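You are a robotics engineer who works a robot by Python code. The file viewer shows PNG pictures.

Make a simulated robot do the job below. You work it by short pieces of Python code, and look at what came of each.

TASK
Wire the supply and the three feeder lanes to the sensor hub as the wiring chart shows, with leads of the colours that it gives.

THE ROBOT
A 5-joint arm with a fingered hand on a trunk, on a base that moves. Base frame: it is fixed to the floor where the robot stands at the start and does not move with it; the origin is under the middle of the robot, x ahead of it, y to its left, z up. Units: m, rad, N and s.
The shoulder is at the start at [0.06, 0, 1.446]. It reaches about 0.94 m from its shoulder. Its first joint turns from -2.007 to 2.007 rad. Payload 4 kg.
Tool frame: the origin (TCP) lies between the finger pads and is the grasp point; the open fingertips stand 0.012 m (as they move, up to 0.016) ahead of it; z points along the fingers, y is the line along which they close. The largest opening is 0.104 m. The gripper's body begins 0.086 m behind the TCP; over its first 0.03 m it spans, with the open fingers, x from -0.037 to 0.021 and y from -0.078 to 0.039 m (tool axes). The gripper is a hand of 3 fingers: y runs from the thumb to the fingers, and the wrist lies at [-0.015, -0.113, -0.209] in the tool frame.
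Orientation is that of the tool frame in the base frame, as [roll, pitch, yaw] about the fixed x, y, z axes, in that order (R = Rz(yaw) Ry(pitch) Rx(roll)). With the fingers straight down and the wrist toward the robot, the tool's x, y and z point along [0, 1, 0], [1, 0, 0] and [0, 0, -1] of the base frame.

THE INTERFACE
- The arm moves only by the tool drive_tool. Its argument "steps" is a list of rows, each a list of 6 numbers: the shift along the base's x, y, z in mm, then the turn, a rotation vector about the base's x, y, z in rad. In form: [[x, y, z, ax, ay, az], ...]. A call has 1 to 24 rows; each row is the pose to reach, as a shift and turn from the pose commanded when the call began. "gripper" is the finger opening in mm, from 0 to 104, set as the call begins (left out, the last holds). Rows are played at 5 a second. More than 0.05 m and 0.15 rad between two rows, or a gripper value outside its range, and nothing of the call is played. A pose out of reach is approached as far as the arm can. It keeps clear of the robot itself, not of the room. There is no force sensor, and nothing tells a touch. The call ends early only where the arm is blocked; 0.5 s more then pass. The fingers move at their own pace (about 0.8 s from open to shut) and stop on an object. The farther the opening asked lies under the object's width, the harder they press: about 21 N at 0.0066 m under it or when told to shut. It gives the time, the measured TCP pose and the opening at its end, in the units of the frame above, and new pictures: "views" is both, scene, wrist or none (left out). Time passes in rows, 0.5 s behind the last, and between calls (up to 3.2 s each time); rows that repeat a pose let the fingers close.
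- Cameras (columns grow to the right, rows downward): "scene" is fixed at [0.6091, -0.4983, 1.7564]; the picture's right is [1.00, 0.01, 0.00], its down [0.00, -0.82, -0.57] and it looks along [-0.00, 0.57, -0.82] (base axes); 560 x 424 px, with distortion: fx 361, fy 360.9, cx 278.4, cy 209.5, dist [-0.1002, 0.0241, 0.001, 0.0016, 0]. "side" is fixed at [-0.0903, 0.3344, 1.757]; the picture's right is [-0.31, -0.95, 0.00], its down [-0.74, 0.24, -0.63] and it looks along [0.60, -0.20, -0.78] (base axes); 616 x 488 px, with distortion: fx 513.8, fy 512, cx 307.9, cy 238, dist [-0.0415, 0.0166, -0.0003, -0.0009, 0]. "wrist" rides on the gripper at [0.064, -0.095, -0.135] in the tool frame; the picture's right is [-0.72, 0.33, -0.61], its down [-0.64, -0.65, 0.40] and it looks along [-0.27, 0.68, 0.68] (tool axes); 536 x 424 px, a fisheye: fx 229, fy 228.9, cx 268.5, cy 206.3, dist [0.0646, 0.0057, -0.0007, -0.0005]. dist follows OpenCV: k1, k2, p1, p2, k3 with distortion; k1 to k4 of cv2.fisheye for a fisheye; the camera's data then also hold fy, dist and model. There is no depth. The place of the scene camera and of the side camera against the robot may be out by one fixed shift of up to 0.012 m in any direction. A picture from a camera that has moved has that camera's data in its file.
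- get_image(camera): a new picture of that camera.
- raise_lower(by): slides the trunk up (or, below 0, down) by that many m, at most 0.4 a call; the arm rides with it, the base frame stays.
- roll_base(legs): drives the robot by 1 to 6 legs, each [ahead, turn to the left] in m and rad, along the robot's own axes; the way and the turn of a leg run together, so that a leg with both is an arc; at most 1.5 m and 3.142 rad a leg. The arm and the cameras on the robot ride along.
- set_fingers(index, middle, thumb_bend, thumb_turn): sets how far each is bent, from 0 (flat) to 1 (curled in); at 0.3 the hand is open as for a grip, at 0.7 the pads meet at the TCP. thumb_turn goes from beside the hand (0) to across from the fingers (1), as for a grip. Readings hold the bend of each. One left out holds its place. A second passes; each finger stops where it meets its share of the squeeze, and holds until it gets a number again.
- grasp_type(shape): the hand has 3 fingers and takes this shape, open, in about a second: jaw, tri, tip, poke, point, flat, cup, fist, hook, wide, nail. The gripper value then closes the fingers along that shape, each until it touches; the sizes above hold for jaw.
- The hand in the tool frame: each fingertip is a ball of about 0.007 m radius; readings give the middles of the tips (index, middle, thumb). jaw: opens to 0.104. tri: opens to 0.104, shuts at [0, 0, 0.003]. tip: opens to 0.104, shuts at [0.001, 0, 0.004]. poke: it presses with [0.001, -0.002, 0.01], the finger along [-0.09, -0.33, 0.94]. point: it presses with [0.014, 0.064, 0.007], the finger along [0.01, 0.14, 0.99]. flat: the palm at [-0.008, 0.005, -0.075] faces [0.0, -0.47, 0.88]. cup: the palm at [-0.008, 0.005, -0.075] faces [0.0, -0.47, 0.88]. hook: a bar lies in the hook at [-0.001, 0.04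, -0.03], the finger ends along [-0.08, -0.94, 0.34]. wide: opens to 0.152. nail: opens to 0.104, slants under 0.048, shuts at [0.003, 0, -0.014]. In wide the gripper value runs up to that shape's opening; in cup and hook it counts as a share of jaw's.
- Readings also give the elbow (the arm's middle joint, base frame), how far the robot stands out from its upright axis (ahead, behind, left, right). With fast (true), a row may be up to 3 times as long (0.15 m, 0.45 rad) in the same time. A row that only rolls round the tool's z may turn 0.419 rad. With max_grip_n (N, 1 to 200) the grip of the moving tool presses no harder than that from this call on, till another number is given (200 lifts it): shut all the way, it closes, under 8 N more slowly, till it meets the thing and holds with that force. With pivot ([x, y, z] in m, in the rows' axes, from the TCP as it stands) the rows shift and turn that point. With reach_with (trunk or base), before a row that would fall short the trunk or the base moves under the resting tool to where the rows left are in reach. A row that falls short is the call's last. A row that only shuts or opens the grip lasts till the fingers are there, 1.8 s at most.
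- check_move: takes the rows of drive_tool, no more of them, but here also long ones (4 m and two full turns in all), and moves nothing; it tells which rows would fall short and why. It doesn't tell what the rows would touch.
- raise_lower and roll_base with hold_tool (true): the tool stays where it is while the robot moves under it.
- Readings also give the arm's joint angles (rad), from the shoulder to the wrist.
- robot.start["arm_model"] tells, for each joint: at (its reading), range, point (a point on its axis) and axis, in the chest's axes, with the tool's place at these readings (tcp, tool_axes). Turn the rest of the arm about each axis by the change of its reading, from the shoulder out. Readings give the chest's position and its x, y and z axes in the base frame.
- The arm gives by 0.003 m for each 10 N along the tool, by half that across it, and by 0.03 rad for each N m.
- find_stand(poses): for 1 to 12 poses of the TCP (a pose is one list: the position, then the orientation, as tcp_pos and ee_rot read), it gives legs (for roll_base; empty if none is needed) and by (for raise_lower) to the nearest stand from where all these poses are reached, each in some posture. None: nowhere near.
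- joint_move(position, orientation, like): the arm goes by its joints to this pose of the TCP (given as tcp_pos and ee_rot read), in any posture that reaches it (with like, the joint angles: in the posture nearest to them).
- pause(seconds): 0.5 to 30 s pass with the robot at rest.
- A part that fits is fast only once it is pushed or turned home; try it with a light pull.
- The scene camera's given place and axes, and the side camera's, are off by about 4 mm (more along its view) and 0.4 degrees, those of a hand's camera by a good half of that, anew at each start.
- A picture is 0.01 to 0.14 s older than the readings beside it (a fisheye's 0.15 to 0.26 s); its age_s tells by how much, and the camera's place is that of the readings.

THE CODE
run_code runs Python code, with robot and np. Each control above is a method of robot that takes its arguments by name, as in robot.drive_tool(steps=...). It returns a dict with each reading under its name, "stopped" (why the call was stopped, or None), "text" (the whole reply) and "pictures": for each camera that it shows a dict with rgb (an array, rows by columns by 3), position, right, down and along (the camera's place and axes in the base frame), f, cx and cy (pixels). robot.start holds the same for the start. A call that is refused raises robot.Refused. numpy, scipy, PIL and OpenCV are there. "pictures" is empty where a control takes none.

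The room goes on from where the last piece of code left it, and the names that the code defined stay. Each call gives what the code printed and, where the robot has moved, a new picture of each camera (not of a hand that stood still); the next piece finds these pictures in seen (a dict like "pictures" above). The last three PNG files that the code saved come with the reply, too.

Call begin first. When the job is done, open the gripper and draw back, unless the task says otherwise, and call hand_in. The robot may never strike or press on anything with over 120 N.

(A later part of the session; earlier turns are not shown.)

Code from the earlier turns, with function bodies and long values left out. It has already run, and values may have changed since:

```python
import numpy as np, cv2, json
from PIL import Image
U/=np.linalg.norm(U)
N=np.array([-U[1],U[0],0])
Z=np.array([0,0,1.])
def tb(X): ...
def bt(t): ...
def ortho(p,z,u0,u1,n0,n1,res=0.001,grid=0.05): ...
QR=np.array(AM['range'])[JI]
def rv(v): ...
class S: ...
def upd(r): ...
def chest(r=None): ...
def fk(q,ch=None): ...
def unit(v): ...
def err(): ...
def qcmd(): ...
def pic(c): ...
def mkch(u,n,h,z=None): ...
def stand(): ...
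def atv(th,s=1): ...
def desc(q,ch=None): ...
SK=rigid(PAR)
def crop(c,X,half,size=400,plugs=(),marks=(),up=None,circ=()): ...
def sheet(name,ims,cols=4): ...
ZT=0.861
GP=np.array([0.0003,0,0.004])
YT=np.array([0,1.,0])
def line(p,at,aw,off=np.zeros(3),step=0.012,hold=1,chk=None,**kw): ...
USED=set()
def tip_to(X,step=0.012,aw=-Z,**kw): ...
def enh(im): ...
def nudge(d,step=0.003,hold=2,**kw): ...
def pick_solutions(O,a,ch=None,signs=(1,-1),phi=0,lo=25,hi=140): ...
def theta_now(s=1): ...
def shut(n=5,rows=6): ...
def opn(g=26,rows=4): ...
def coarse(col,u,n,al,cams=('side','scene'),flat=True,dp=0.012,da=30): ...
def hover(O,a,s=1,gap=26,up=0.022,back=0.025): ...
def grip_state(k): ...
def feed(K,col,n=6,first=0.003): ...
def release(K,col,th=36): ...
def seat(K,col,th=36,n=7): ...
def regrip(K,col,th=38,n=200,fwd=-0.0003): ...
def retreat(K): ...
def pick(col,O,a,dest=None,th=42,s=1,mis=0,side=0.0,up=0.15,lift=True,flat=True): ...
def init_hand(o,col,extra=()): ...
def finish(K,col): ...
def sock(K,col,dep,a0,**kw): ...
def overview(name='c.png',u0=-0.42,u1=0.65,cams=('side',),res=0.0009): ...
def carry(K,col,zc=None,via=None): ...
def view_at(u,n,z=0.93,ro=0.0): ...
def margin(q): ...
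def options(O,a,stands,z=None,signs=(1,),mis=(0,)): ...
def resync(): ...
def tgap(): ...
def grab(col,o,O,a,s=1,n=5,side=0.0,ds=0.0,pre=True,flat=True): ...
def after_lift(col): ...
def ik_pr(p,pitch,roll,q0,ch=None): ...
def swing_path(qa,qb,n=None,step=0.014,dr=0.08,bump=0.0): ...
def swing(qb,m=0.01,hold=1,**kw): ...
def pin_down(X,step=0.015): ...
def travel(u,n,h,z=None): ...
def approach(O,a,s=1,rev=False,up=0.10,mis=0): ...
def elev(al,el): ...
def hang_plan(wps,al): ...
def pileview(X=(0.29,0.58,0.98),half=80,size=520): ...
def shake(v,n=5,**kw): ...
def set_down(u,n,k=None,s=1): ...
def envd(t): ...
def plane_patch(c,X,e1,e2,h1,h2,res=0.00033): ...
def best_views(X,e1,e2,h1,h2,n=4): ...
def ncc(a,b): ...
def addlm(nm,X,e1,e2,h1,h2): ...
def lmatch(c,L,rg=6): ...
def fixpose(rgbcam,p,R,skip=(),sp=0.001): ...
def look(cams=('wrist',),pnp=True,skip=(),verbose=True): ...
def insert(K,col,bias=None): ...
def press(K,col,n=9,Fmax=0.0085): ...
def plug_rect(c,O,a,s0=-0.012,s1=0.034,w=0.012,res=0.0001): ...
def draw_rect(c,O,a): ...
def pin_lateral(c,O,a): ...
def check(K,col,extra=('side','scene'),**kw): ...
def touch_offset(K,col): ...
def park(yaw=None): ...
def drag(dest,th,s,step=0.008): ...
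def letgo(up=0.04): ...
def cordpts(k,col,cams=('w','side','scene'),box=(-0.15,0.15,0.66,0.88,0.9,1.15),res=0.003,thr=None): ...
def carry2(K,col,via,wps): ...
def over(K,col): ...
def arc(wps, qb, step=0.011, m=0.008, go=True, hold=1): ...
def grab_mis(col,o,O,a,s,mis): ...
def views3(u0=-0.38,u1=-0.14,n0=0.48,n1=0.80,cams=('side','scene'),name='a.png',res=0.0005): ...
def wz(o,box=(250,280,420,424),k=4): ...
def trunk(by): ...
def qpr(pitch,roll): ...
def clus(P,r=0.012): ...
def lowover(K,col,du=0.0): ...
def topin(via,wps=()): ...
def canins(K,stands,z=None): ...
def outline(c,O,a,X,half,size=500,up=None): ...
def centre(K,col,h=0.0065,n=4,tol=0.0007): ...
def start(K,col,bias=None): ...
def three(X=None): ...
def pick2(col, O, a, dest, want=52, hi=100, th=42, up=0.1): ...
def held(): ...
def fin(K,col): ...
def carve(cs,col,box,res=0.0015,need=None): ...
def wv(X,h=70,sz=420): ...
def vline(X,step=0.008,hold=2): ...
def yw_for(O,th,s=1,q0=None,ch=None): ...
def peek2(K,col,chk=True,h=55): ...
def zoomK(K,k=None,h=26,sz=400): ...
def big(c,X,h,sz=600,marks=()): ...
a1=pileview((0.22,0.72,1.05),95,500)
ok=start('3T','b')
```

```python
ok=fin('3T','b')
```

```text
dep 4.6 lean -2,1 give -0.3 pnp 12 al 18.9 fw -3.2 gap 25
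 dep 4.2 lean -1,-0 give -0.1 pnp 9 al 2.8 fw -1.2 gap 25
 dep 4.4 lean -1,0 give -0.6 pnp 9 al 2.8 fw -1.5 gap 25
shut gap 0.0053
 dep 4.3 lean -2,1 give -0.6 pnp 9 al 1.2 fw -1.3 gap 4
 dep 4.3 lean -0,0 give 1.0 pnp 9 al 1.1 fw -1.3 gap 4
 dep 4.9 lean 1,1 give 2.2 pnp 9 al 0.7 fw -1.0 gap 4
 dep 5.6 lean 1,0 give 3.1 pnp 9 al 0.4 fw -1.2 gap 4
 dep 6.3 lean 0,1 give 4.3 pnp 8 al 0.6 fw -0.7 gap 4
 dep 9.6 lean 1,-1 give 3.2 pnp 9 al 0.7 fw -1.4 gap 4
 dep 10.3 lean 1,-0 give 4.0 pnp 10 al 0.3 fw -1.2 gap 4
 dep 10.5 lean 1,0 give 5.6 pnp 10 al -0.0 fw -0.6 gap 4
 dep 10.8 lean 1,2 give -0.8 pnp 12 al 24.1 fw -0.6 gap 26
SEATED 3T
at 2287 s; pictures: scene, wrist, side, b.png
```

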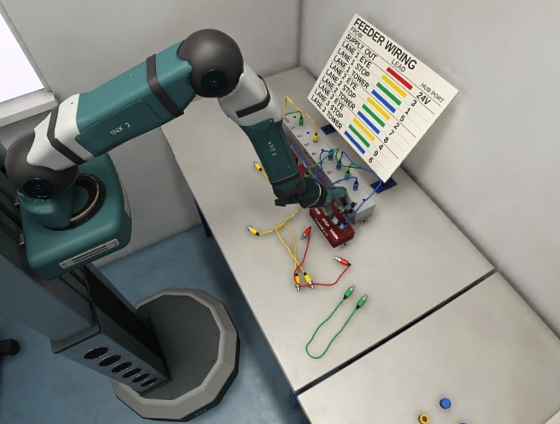

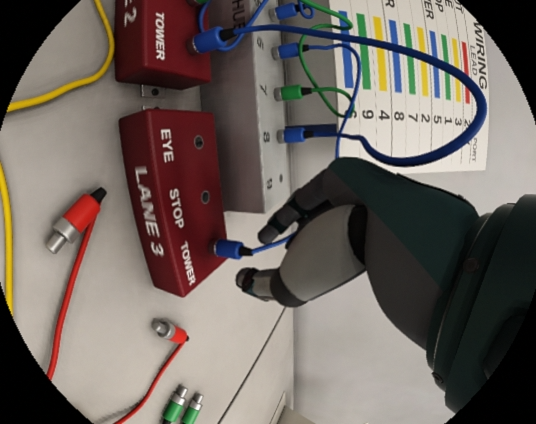

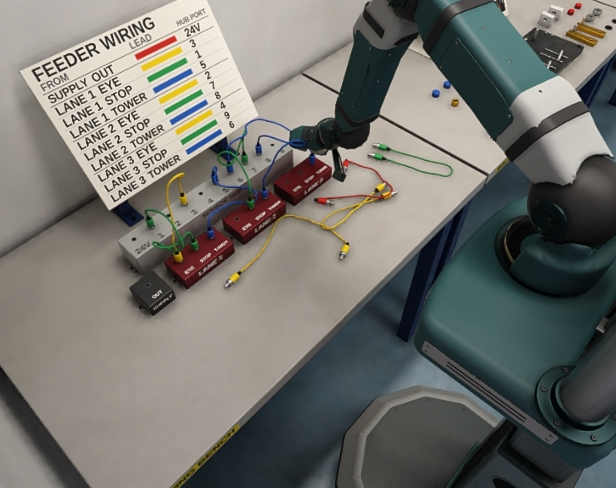

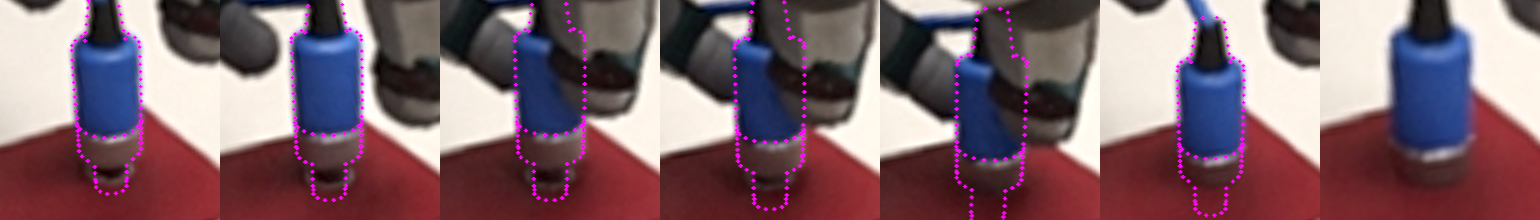

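```python
USED.add('3T'); print(tb(S.pc))
nudge(Z*0.003-unit(S.Rc[:,2]*[1,1,0])*0.012-N*0.02,step=0.008,hold=0); nudge(-N*0.09+U*0.01,step=0.012,hold=1)
a1=three()
nudge(Z*0.10,step=0.025,hold=0); S.K=None; park(-0.5); overview(cams=('side','scene')); sheet('a.png',a1,3)
sheet('b.png',pileview((0.29,0.74,0.98),80,560),2)
```

```text
[0.3546 0.7026 0.942 ]
at 2296 s; pictures: scene, wrist, side, c.png, a.png, b.png
```

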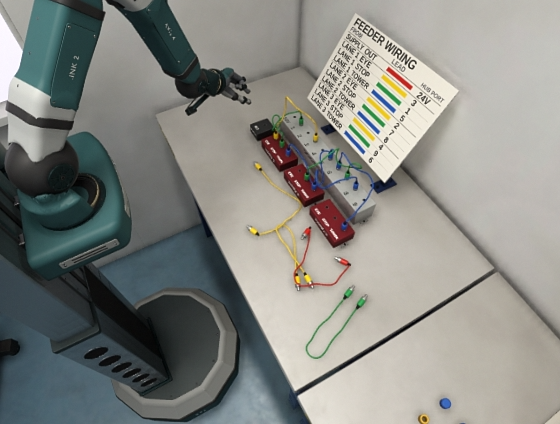

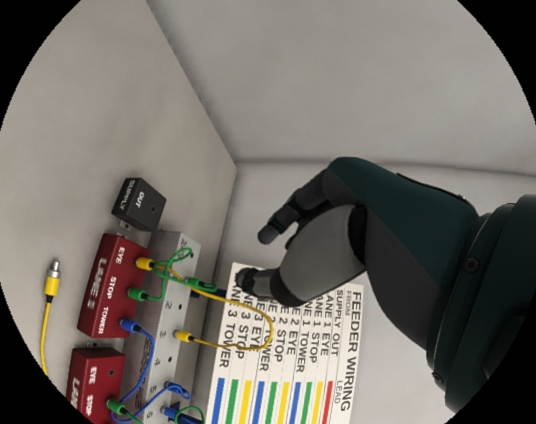

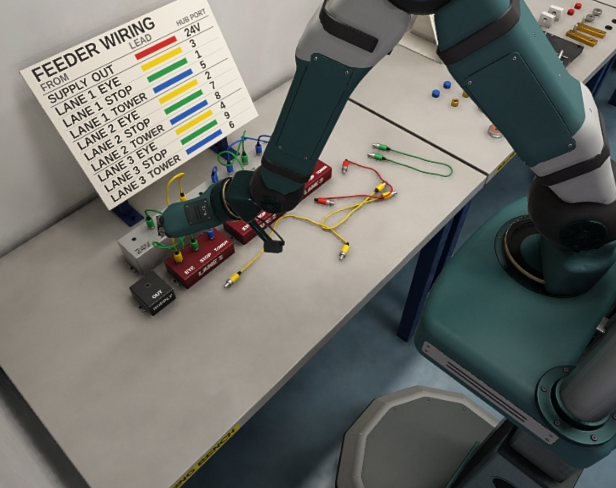

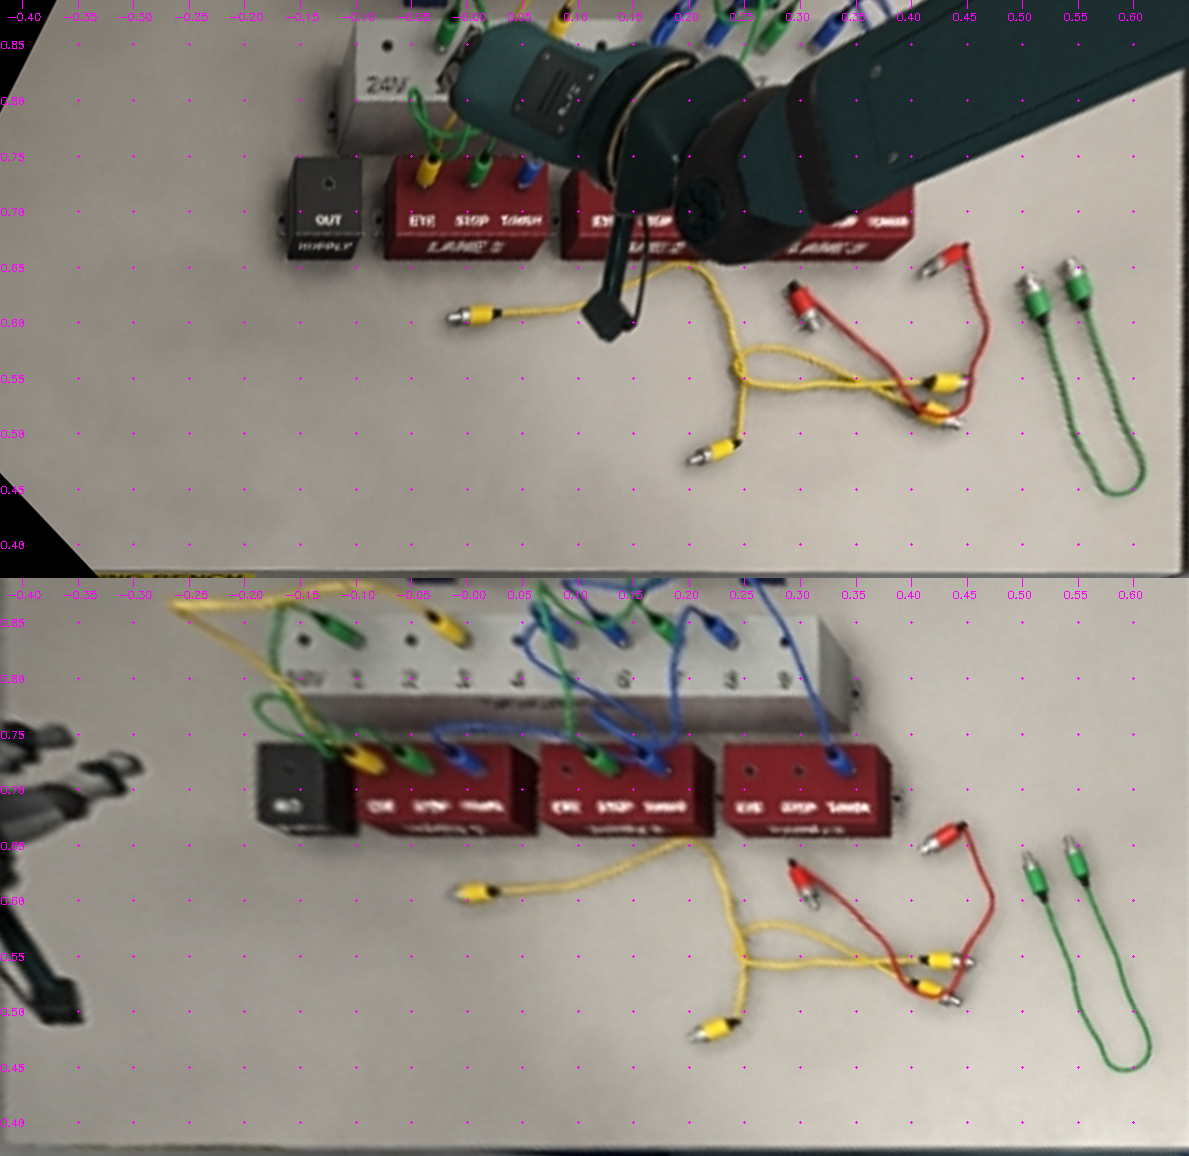

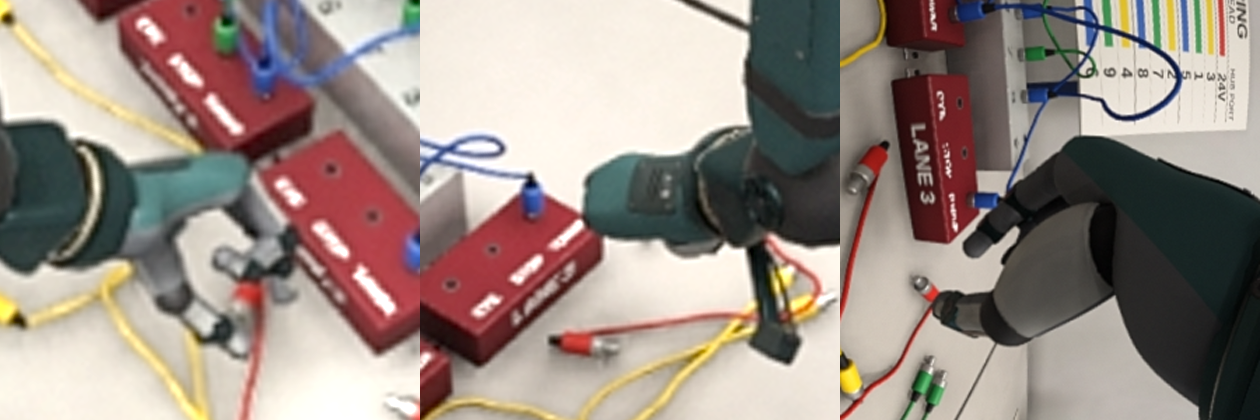

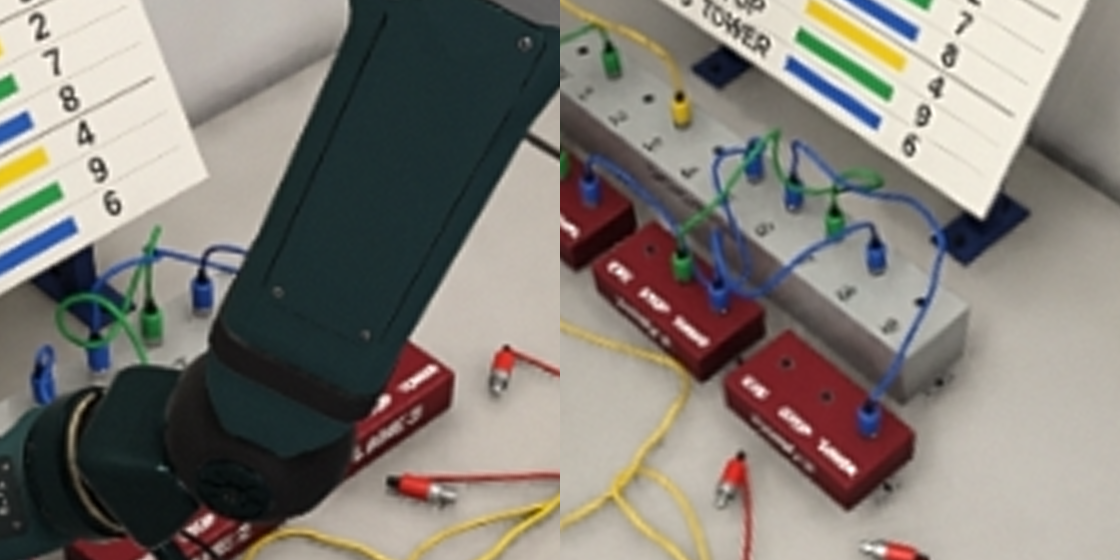

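```python
import linecache,re
ks=sorted([k for k in linecache.cache if re.fullmatch(r'code\d+',k)],key=lambda s:int(s[4:]))
print(len(ks),ks[:3],ks[-3:])
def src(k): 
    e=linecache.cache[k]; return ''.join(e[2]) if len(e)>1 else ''
hit=[k for k in ks if 'arc(' in src(k)]; print(hit)
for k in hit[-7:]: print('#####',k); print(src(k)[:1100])
```

```text
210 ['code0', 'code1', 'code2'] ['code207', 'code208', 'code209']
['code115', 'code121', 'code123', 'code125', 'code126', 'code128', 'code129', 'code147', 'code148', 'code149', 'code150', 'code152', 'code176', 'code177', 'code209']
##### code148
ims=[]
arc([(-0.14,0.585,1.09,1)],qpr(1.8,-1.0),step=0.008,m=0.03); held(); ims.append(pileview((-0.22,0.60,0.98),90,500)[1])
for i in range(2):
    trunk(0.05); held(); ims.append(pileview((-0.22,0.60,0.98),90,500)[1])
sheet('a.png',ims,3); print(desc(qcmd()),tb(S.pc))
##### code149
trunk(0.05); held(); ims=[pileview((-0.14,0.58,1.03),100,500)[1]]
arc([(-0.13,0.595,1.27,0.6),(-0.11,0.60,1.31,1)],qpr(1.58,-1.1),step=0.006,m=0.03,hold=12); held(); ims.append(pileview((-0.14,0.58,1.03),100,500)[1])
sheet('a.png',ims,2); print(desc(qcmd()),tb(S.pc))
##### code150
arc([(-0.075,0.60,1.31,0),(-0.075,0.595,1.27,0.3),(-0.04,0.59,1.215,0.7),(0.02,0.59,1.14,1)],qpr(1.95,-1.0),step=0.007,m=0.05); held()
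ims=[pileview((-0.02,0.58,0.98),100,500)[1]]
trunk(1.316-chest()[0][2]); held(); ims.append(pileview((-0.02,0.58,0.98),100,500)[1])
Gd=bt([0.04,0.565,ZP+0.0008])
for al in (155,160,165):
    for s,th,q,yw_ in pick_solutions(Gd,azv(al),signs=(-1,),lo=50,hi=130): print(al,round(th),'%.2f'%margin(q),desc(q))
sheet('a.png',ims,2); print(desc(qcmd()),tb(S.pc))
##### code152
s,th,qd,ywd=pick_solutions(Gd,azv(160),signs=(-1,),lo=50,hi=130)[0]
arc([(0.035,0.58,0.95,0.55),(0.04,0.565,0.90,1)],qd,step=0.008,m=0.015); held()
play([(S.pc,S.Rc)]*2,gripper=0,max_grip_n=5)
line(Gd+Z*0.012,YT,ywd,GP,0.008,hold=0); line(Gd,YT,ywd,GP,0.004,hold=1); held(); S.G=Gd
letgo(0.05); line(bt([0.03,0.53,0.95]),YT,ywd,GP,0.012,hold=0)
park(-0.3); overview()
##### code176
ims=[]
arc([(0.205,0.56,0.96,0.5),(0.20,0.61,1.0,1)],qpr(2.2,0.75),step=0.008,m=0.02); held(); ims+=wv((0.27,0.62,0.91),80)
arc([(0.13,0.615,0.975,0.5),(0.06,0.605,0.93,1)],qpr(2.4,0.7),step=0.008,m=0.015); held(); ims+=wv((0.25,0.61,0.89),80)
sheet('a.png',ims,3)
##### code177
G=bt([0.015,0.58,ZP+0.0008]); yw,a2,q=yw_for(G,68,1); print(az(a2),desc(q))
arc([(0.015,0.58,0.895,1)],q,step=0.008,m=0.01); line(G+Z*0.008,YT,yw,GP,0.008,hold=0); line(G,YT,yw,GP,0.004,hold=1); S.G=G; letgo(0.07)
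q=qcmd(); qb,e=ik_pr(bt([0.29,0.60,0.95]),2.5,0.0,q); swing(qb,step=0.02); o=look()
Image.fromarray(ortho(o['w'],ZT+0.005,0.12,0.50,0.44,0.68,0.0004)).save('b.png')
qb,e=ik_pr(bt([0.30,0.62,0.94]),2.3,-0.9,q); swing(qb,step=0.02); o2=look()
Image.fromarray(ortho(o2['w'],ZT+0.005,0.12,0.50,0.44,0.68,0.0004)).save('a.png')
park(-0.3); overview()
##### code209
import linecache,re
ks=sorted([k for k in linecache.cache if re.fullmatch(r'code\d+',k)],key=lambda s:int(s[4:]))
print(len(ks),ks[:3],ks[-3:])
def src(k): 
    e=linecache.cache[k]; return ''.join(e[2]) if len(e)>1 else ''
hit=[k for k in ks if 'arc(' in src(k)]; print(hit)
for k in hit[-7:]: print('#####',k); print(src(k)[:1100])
at 2296 s; pictures: none, as the robot has not moved
```

```python
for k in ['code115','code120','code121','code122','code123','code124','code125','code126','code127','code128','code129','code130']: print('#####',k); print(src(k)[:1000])
O2,a2=coarse('r',0.433,0.657,208); O1,a1=coarse('r',0.301,0.622,295)
options(O2,a2,[(0.192,0.065)],mis=(0,-15,-30))
for pr in [(1.55,1.06),(1.55,-1.06),(2.0,1.0),(2.0,-1.0),(2.4,0.5),(2.4,-0.5)]:
    q,e=ik_pr(bt([0.2,0.65,1.1]),*pr,qcmd()); R=fk(q)[1]; print(pr,'x',np.round(tb(R[:,0]),2),'y',np.round(tb(R[:,1]),2),'z',np.round(tb(R[:,2]),2),desc(q))
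```

```text
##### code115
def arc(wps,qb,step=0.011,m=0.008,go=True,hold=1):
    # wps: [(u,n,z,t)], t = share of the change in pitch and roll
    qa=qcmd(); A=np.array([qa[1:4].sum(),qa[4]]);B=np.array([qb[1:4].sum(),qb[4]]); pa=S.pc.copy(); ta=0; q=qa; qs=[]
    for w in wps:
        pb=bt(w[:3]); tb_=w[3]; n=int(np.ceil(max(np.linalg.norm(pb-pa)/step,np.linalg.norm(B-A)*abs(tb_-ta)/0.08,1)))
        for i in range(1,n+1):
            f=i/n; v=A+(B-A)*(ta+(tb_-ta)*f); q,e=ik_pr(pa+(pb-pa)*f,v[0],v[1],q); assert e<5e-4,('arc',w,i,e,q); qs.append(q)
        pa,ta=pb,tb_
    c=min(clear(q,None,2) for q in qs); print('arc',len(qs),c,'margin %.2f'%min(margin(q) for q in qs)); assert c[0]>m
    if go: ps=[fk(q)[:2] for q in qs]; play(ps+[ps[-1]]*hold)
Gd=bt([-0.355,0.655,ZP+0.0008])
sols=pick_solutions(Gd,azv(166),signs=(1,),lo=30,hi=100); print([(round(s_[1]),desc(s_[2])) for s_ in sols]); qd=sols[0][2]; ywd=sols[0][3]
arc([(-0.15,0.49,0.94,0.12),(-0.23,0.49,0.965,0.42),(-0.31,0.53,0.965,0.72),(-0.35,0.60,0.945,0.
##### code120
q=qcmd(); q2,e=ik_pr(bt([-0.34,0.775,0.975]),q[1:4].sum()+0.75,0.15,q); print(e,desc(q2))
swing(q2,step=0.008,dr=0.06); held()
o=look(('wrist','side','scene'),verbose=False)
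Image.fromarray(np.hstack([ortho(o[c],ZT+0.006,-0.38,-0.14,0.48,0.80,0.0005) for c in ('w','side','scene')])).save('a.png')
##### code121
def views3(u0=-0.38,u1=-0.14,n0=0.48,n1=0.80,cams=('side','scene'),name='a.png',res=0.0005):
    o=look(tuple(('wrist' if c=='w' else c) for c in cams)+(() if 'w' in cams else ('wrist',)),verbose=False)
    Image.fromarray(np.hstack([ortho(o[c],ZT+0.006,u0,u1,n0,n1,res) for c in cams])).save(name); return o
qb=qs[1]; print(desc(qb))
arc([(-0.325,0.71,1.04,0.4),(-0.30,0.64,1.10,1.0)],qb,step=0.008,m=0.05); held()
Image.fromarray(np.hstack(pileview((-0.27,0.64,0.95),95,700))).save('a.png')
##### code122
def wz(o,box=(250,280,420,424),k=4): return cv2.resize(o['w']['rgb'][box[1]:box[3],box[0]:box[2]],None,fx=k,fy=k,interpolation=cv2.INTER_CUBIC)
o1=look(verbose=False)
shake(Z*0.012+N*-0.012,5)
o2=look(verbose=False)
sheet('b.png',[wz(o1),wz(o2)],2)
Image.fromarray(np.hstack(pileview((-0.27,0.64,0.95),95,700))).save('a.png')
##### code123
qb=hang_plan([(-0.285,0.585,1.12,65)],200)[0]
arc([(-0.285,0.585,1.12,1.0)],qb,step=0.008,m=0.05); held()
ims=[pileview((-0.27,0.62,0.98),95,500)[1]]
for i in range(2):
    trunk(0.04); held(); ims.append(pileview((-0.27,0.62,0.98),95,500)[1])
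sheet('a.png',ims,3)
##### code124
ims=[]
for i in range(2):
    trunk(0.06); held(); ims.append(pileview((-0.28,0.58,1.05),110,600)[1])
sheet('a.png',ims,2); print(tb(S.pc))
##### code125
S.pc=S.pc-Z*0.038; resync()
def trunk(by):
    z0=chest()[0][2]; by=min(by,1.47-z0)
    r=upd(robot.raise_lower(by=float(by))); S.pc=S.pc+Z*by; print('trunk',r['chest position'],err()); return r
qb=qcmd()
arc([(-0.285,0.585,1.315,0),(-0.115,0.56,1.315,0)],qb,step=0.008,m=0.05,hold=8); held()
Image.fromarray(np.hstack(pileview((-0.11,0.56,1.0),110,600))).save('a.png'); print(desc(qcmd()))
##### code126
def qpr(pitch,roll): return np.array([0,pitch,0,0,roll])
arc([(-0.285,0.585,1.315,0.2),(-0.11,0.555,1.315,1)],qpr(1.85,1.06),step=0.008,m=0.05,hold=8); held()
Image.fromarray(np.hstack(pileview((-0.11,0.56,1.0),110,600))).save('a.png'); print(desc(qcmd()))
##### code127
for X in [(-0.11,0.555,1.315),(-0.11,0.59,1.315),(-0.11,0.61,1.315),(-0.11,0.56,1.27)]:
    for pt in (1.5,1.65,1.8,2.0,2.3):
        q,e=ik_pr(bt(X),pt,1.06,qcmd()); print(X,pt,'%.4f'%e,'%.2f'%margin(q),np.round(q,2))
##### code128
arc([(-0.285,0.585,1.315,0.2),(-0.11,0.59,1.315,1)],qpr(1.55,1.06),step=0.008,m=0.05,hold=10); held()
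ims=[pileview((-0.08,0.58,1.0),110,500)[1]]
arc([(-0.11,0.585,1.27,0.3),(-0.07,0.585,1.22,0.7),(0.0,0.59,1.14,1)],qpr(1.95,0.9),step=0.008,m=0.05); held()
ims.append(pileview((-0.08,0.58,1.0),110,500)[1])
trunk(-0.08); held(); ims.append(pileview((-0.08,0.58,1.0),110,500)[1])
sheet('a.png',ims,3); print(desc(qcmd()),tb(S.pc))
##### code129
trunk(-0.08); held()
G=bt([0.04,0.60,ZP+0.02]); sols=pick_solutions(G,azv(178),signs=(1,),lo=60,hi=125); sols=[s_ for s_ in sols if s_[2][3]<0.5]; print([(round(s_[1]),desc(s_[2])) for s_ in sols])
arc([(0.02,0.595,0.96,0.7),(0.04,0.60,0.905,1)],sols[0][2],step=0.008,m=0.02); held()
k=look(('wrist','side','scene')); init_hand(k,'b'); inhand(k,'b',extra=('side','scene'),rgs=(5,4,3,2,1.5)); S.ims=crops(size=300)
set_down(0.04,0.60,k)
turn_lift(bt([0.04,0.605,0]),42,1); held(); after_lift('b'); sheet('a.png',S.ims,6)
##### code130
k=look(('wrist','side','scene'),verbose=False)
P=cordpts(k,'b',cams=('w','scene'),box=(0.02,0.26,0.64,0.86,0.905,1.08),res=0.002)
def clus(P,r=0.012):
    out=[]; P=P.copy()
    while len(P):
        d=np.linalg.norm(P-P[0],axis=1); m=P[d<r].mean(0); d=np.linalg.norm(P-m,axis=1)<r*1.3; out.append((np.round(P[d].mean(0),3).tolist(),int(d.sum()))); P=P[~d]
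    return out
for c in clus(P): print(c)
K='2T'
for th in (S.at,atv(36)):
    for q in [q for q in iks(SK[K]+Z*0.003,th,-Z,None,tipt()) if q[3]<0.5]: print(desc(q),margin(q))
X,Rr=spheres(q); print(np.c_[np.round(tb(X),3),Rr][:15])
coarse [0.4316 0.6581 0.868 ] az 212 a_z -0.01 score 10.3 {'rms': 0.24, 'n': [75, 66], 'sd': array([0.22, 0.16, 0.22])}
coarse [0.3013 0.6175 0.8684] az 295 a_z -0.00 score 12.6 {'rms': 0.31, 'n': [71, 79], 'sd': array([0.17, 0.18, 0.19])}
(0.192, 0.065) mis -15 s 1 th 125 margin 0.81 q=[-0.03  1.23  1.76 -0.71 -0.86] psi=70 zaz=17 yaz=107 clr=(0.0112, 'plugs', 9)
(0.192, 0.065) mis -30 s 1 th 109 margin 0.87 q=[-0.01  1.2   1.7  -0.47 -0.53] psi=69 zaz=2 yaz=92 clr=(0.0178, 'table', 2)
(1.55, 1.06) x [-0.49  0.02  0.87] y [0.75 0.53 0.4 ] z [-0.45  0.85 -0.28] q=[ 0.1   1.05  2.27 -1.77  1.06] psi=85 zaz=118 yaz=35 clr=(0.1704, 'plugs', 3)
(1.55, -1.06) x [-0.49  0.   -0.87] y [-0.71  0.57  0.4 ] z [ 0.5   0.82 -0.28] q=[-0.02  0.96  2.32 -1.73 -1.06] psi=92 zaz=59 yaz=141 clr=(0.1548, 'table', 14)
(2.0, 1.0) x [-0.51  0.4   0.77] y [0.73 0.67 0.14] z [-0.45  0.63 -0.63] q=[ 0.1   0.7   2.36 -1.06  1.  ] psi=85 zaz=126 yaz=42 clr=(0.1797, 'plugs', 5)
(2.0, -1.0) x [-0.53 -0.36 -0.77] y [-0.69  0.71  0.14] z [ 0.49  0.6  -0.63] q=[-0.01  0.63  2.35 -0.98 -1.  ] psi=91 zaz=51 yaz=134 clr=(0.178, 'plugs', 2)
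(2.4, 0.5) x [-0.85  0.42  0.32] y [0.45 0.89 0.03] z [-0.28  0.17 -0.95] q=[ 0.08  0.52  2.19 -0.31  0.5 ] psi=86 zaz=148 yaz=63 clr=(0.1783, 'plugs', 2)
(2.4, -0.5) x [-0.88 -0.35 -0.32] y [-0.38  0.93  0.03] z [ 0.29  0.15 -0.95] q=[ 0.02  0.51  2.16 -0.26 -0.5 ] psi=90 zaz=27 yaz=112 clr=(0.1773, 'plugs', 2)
at 2296 s; pictures: none, as the robot has not moved
```

```python
print(QR)
ch=mkch(0.192,0.065,90.7,1.47)
for X in [(0.31,0.62,1.33),(0.19,0.61,1.35),(0.19,0.61,1.38),(0.0,0.60,1.35),(-0.2,0.56,1.35)]:
    for pt in (1.2,1.35,1.55,1.75,1.9):
        q,e=ik_pr(bt(X),pt,1.06,np.array([0,0.8,2.2,-1.5,1.06]),ch); print(X,pt,'%.4f'%e,'%.2f'%margin(q),np.round(q,2))
```

```text
[[-1.9548  1.9548]
 [-0.3142  2.7053]
 [ 0.0349  2.5656]
 [-2.0071  2.0071]
 [-3.002   3.002 ]]
(0.31, 0.62, 1.33) 1.2 0.1233 -0.12 [ 0.32  1.06  2.27 -2.12  1.06]
(0.31, 0.62, 1.33) 1.35 0.0000 0.05 [ 0.32  0.95  2.36 -1.95  1.06]
(0.31, 0.62, 1.33) 1.55 0.0000 0.12 [ 0.32  0.78  2.45 -1.68  1.06]
(0.31, 0.62, 1.33) 1.75 0.0000 0.07 [ 0.32  0.6   2.49 -1.35  1.06]
(0.31, 0.62, 1.33) 1.9 0.0000 0.07 [ 0.32  0.48  2.49 -1.07  1.06]
(0.19, 0.61, 1.35) 1.2 0.1671 -0.16 [ 0.09  1.    2.37 -2.17  1.06]
(0.19, 0.61, 1.35) 1.35 0.0000 0.02 [ 0.09  0.88  2.46 -1.99  1.06]
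(0.19, 0.61, 1.35) 1.55 0.0000 0.02 [ 0.09  0.7   2.54 -1.69  1.06]
(0.19, 0.61, 1.35) 1.75 0.0059 0.00 [ 0.09  0.52  2.57 -1.33  1.06]
(0.19, 0.61, 1.35) 1.9 0.0040 0.00 [ 0.09  0.39  2.57 -1.05  1.06]
(0.19, 0.61, 1.38) 1.2 0.1164 -0.11 [ 0.09  0.89  2.43 -2.12  1.06]
(0.19, 0.61, 1.38) 1.35 0.0000 0.06 [ 0.09  0.77  2.51 -1.92  1.06]
(0.19, 0.61, 1.38) 1.55 0.0050 0.00 [ 0.09  0.58  2.57 -1.6   1.06]
(0.19, 0.61, 1.38) 1.75 0.0127 0.00 [ 0.09  0.41  2.57 -1.22  1.06]
(0.19, 0.61, 1.38) 1.9 0.0069 0.00 [ 0.09  0.27  2.57 -0.94  1.06]
(0.0, 0.6, 1.35) 1.2 0.0874 -0.08 [-0.3   0.99  2.3  -2.09  1.06]
(0.0, 0.6, 1.35) 1.35 0.0000 0.10 [-0.3   0.87  2.38 -1.91  1.06]
(0.0, 0.6, 1.35) 1.55 0.0000 0.10 [-0.3   0.7   2.47 -1.62  1.06]
(0.0, 0.6, 1.35) 1.75 0.0000 0.06 [-0.3   0.53  2.5  -1.28  1.06]
(0.0, 0.6, 1.35) 1.9 0.0000 0.07 [-0.3   0.41  2.49 -1.01  1.06]
(-0.2, 0.56, 1.35) 1.2 0.0000 0.12 [-0.66  1.    2.08 -1.89  1.06]
(-0.2, 0.56, 1.35) 1.35 0.0000 0.29 [-0.66  0.9   2.17 -1.71  1.06]
(-0.2, 0.56, 1.35) 1.55 0.0000 0.32 [-0.66  0.75  2.24 -1.44  1.06]
(-0.2, 0.56, 1.35) 1.75 0.0000 0.29 [-0.66  0.6   2.27 -1.12  1.06]
(-0.2, 0.56, 1.35) 1.9 0.0000 0.31 [-0.66  0.51  2.26 -0.87  1.06]
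at 2296 s; pictures: none, as the robot has not moved
```

```python
print(stand())
def roll_straight(d):
    c0,C0=chest(); pl=C0.T@(S.pc-c0); Rl=C0.T@S.Rc
    r=upd(robot.roll_base(legs=[[float(d),0.0]])); c,C=chest(); S.pc=c+C@pl; S.Rc=C@Rl
    print('stand',np.round(stand(),3),r['stopped'],err())
roll_straight(-0.06); resync(); overview()
O2,a2=coarse('r',0.4316,0.658,212)
for m in (-20,-25,-30):
    for s,th,q,yw in pick_solutions(O2,rv(Z*np.radians(m))@a2,signs=(1,)): print(m,round(th),desc(q))
```

```text
(np.float64(0.1925003121840807), np.float64(0.06521372408497673), np.float64(90.65865073674806))
stand [ 0.191  0.003 90.705] None (array([ 1.2, -2.8,  1.2]), array([ 0.   ,  0.001, -0.004]))
resync [ 3.2 -3.   0.4] [-2.  -1.3 -5. ]
coarse [0.4321 0.6583 0.8683] az 213 a_z 0.00 score 3.7 {'rms': 0.19, 'n': [0, 73], 'sd': array([0.24, 0.27, 0.3 ])}
-20 120 q=[ 0.37  1.28  1.51 -0.45 -0.77] psi=69 zaz=13 yaz=103 clr=(0.0146, 'plugs', 9)
-25 115 q=[ 0.38  1.27  1.48 -0.37 -0.65] psi=69 zaz=8 yaz=98 clr=(0.0174, 'table', 2)
-30 110 q=[ 0.39  1.27  1.45 -0.3  -0.54] psi=69 zaz=3 yaz=93 clr=(0.0181, 'table', 2)
at 2300 s; pictures: scene, wrist, side, c.png
```

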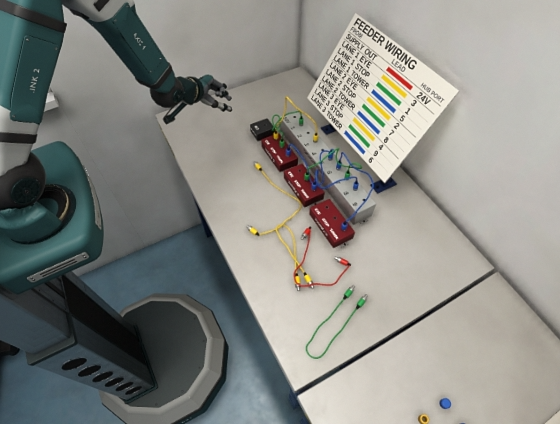

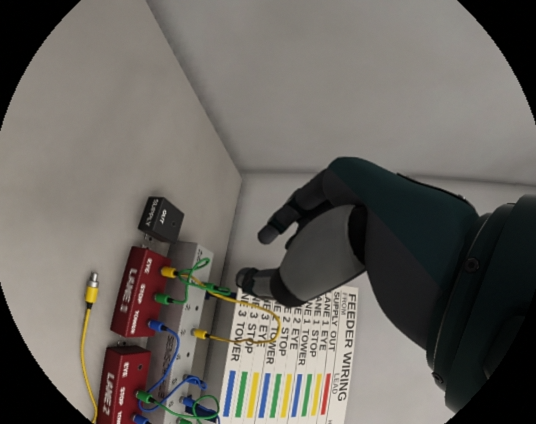

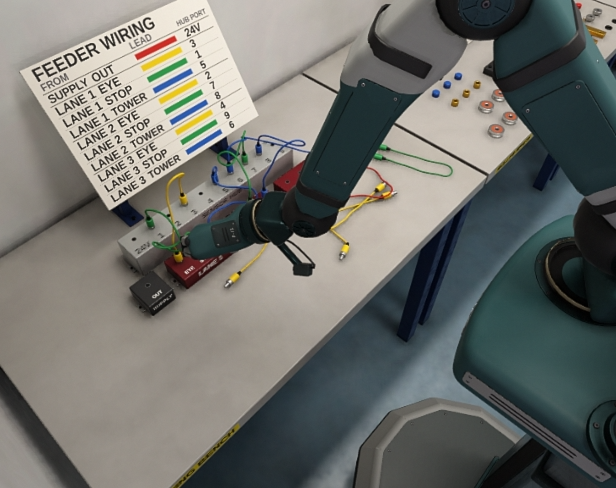

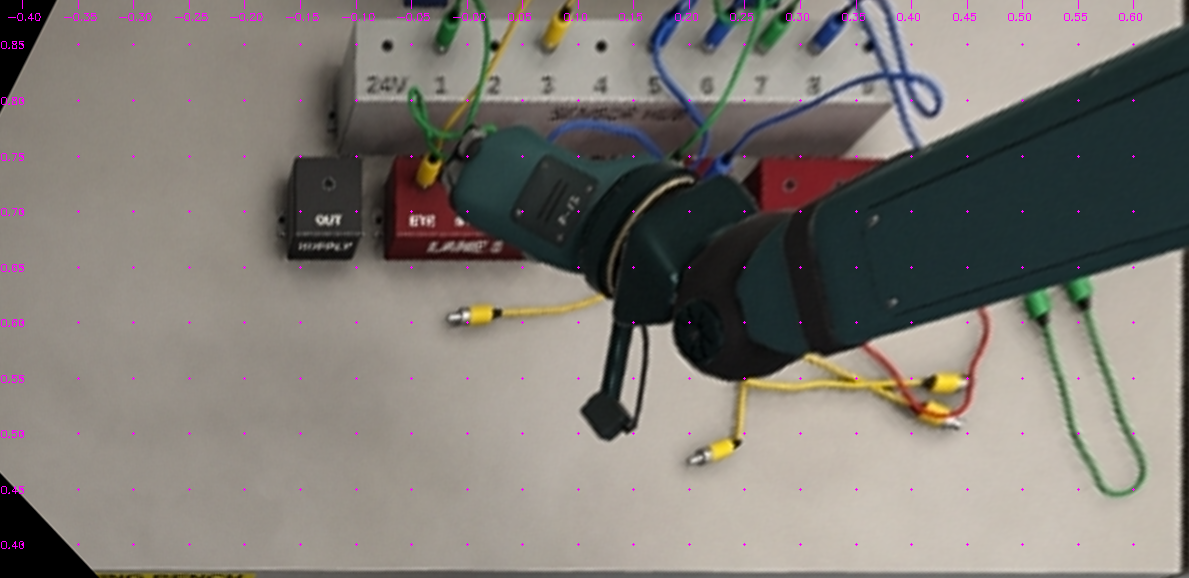

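```python
park(0.45); ok=pick('r',O2,a2,mis=-26,lift=False,up=0.08); print(ok,tgap(),theta_now(1))
k=look(('wrist','side','scene'),verbose=False); Image.fromarray(ortho(k['w'],ZT+0.005,0.2,0.52,0.46,0.70,0.0004)).save('b.png')
```

```text
sol 114 q=[ 0.38  1.27  1.47 -0.35 -0.63] psi=69 zaz=7 yaz=97 clr=(0.0176, 'table', 2)
pnp 6 bad [] true-cmd [-0.4  0.6 -0.4]
plug [0.4318 0.6583 0.8683] az 212.9 a_z -0.001 score 9.4 {'rms': 0.23, 'n': [71], 'sd': array([0.15, 0.08, 0.1 ])}
shut gap 0.0104
True 0.0101 113.54130768204178
at 2316 s; pictures: scene, wrist, side, a.png, b.png
```

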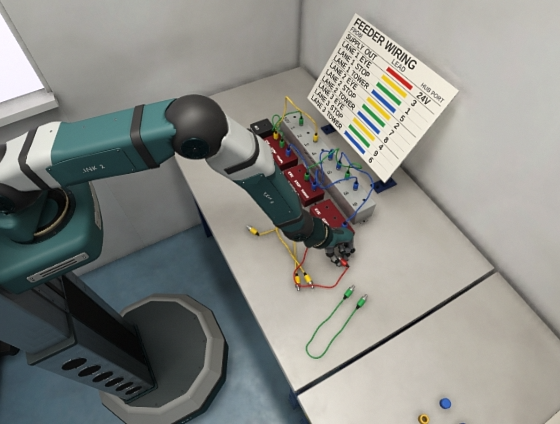

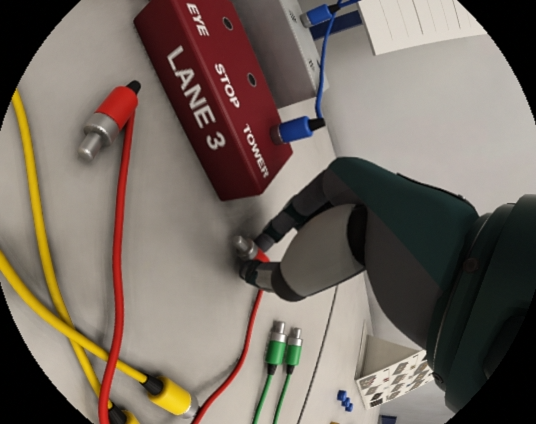

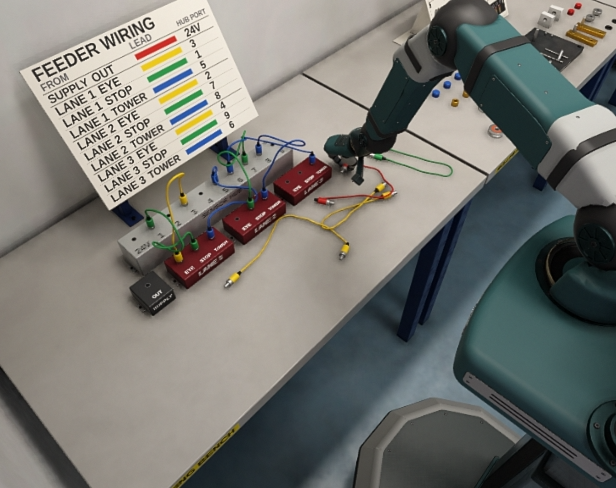

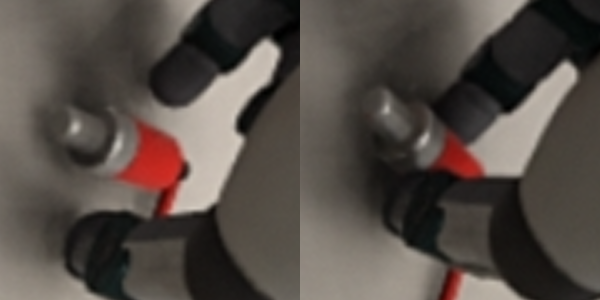

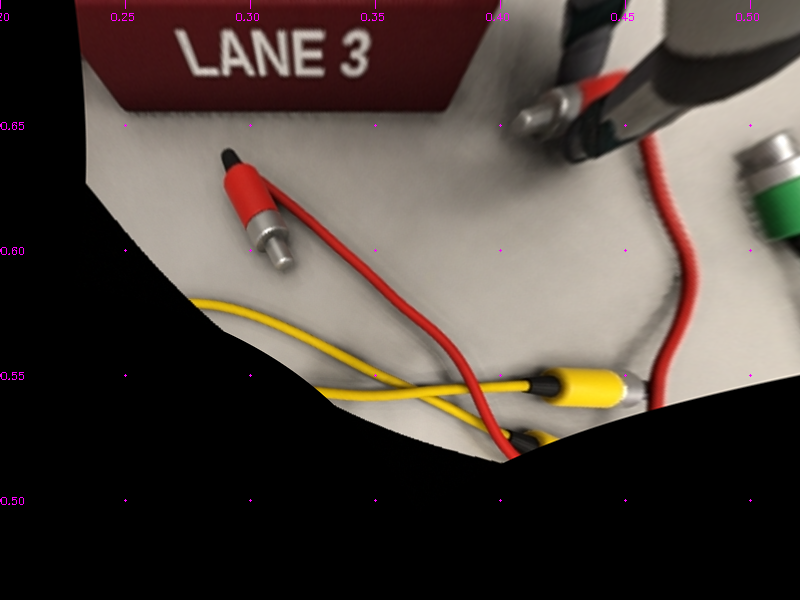

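```python
shut(10,4); print(tgap()); yw=S.Rc[:,1].copy(); yw=unit([yw[0],yw[1],0]); G=S.G.copy()
line(G+Z*0.008,YT,yw,GP,0.005,hold=0); line(G+Z*0.03+U*0.005-N*0.01,YT,yw,GP,0.008,hold=1); held()
th=theta_now(1); S.at=atv(th,1); S.Ot=np.array([-0.0005,-0.002,0.005]); S.ims=[]; after_lift('r'); sheet('a.png',S.ims,3); print(tgap())
```

```text
shut gap 0.0107
0.0095
pnp 9 bad [] true-cmd [0.2 1.  0.3]
inhand O [-1.1 -1.9  5.6] th 113.4 ay -7.2 tip [23.9 -5.3 -5.2] fwd 1.2 gap 0.0099 {'rms': 0.26, 'n': [48, 44, 50], 'sd': array([0.29, 0.25, 0.33])}
0.010799999999999999
at 2319 s; pictures: scene, wrist, side, a.png
```

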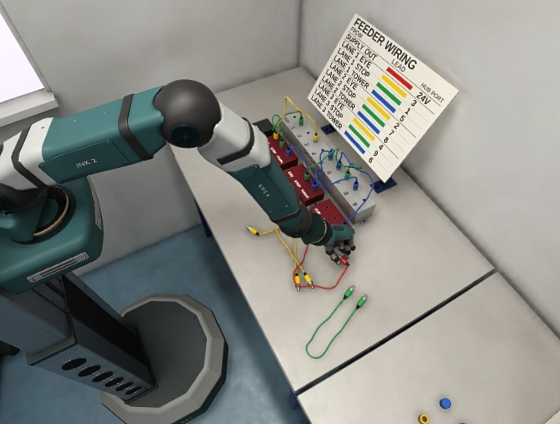

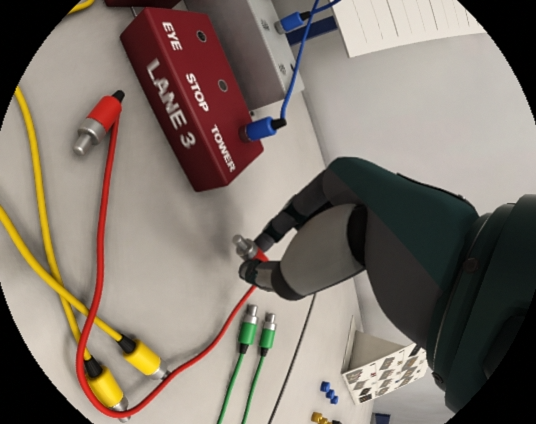

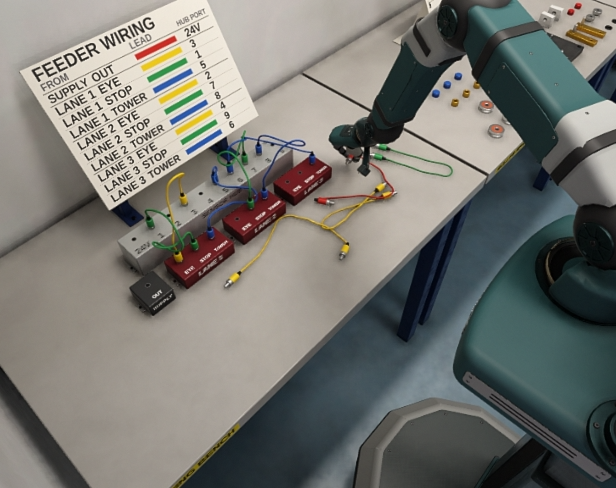

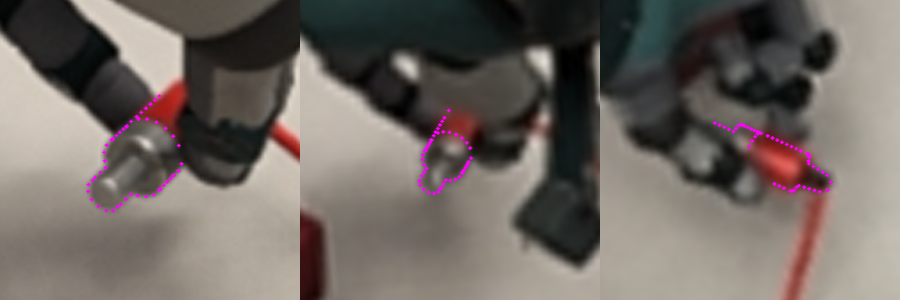

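```python
arc([(0.45,0.62,0.96,0.3),(0.445,0.585,1.03,0.7),(0.40,0.58,1.11,1)],qpr(1.95,1.0),step=0.008,m=0.015); held()
ims=pileview((0.38,0.58,0.97),85,450); print(tgap())
trunk(0.05); held(); arc([(0.355,0.595,1.17,1)],qpr(1.95,1.0),step=0.008,m=0.05); held()
ims+=pileview((0.36,0.58,1.0),85,450); sheet('a.png',ims,4); print(tgap())
```

```text
arc 31 (0.0512, 'lanes', 2) margin 0.28
0.0101
trunk [0.0953, -0.1665, 1.3677] (array([ 0.7,  0.7, -1.8]), array([-0.002, -0.002, -0.   ]))
arc 7 (0.2654, 'plugs', 3) margin 0.27
0.0101
at 2330 s; pictures: scene, wrist, side, a.png
```

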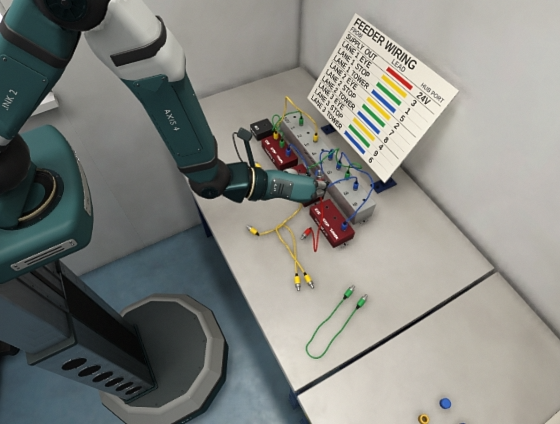

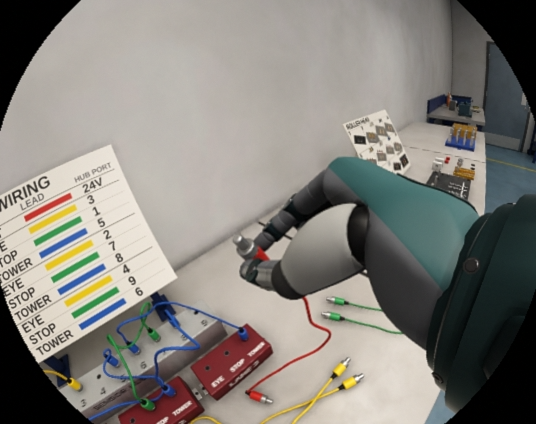

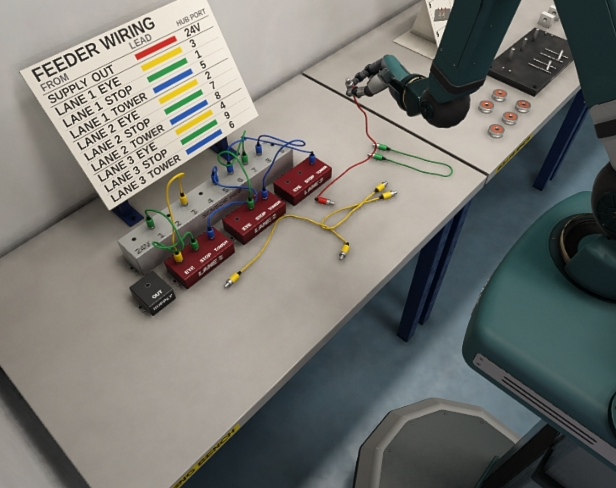

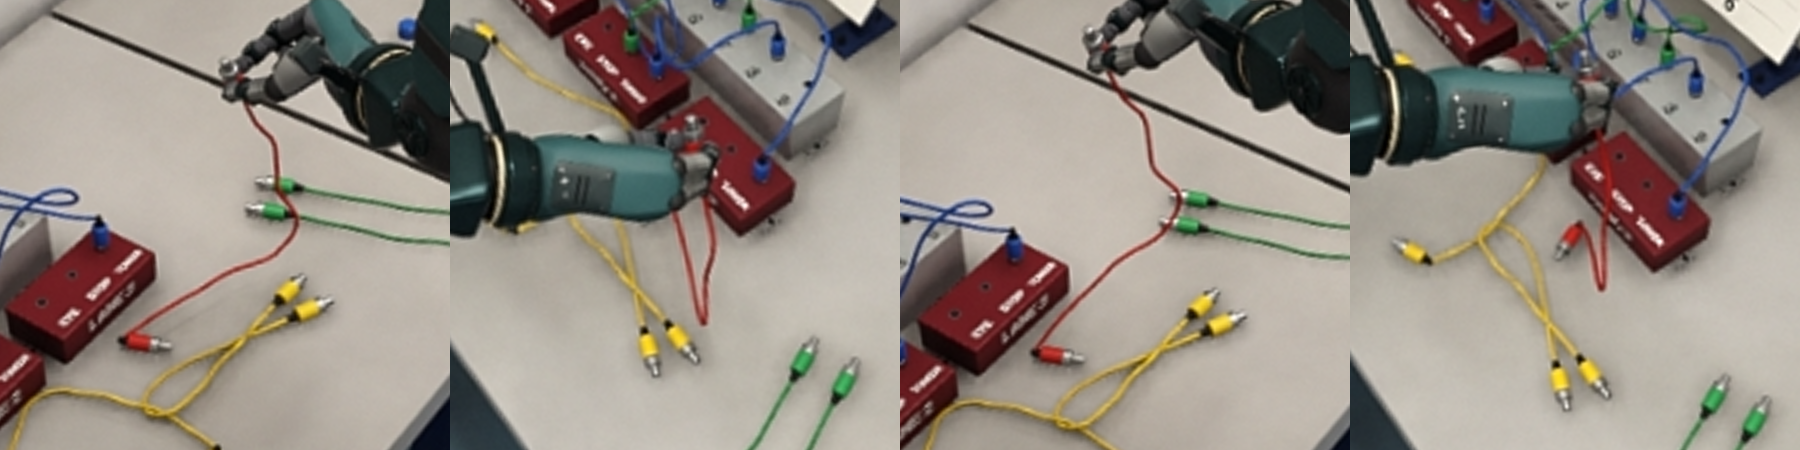

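```python
arc([(0.325,0.61,1.17,1)],qpr(1.95,1.0),step=0.008,m=0.05); trunk(0.05); held(); trunk(0.052); held()
ims=pileview((0.31,0.60,0.98),85,450); print(tb(S.pc))
arc([(0.305,0.615,1.31,0.5),(0.30,0.61,1.345,1)],qpr(1.85,1.06),step=0.006,m=0.05,hold=8); held()
ims+=pileview((0.31,0.60,0.98),85,450); sheet('a.png',ims,4); print(tgap(),desc(qcmd()))
```

```text
arc 5 (0.2576, 'plugs', 5) margin 0.28
trunk [0.0958, -0.1658, 1.4158] (array([0.2, 0.9, 0.6]), array([ 0.001, -0.002,  0.004]))
trunk [0.0961, -0.1662, 1.4695] (array([-0.3,  1.3, -0.8]), array([ 0.001, -0.002,  0.004]))
[0.325 0.61  1.272]
arc 14 (0.3559, 'chart', 2) margin 0.21
0.0101 q=[ 0.28  0.52  2.36 -1.03  1.06] psi=75 zaz=112 yaz=29 clr=(0.3894, 'chart', 2)
at 2340 s; pictures: scene, wrist, side, a.png
```

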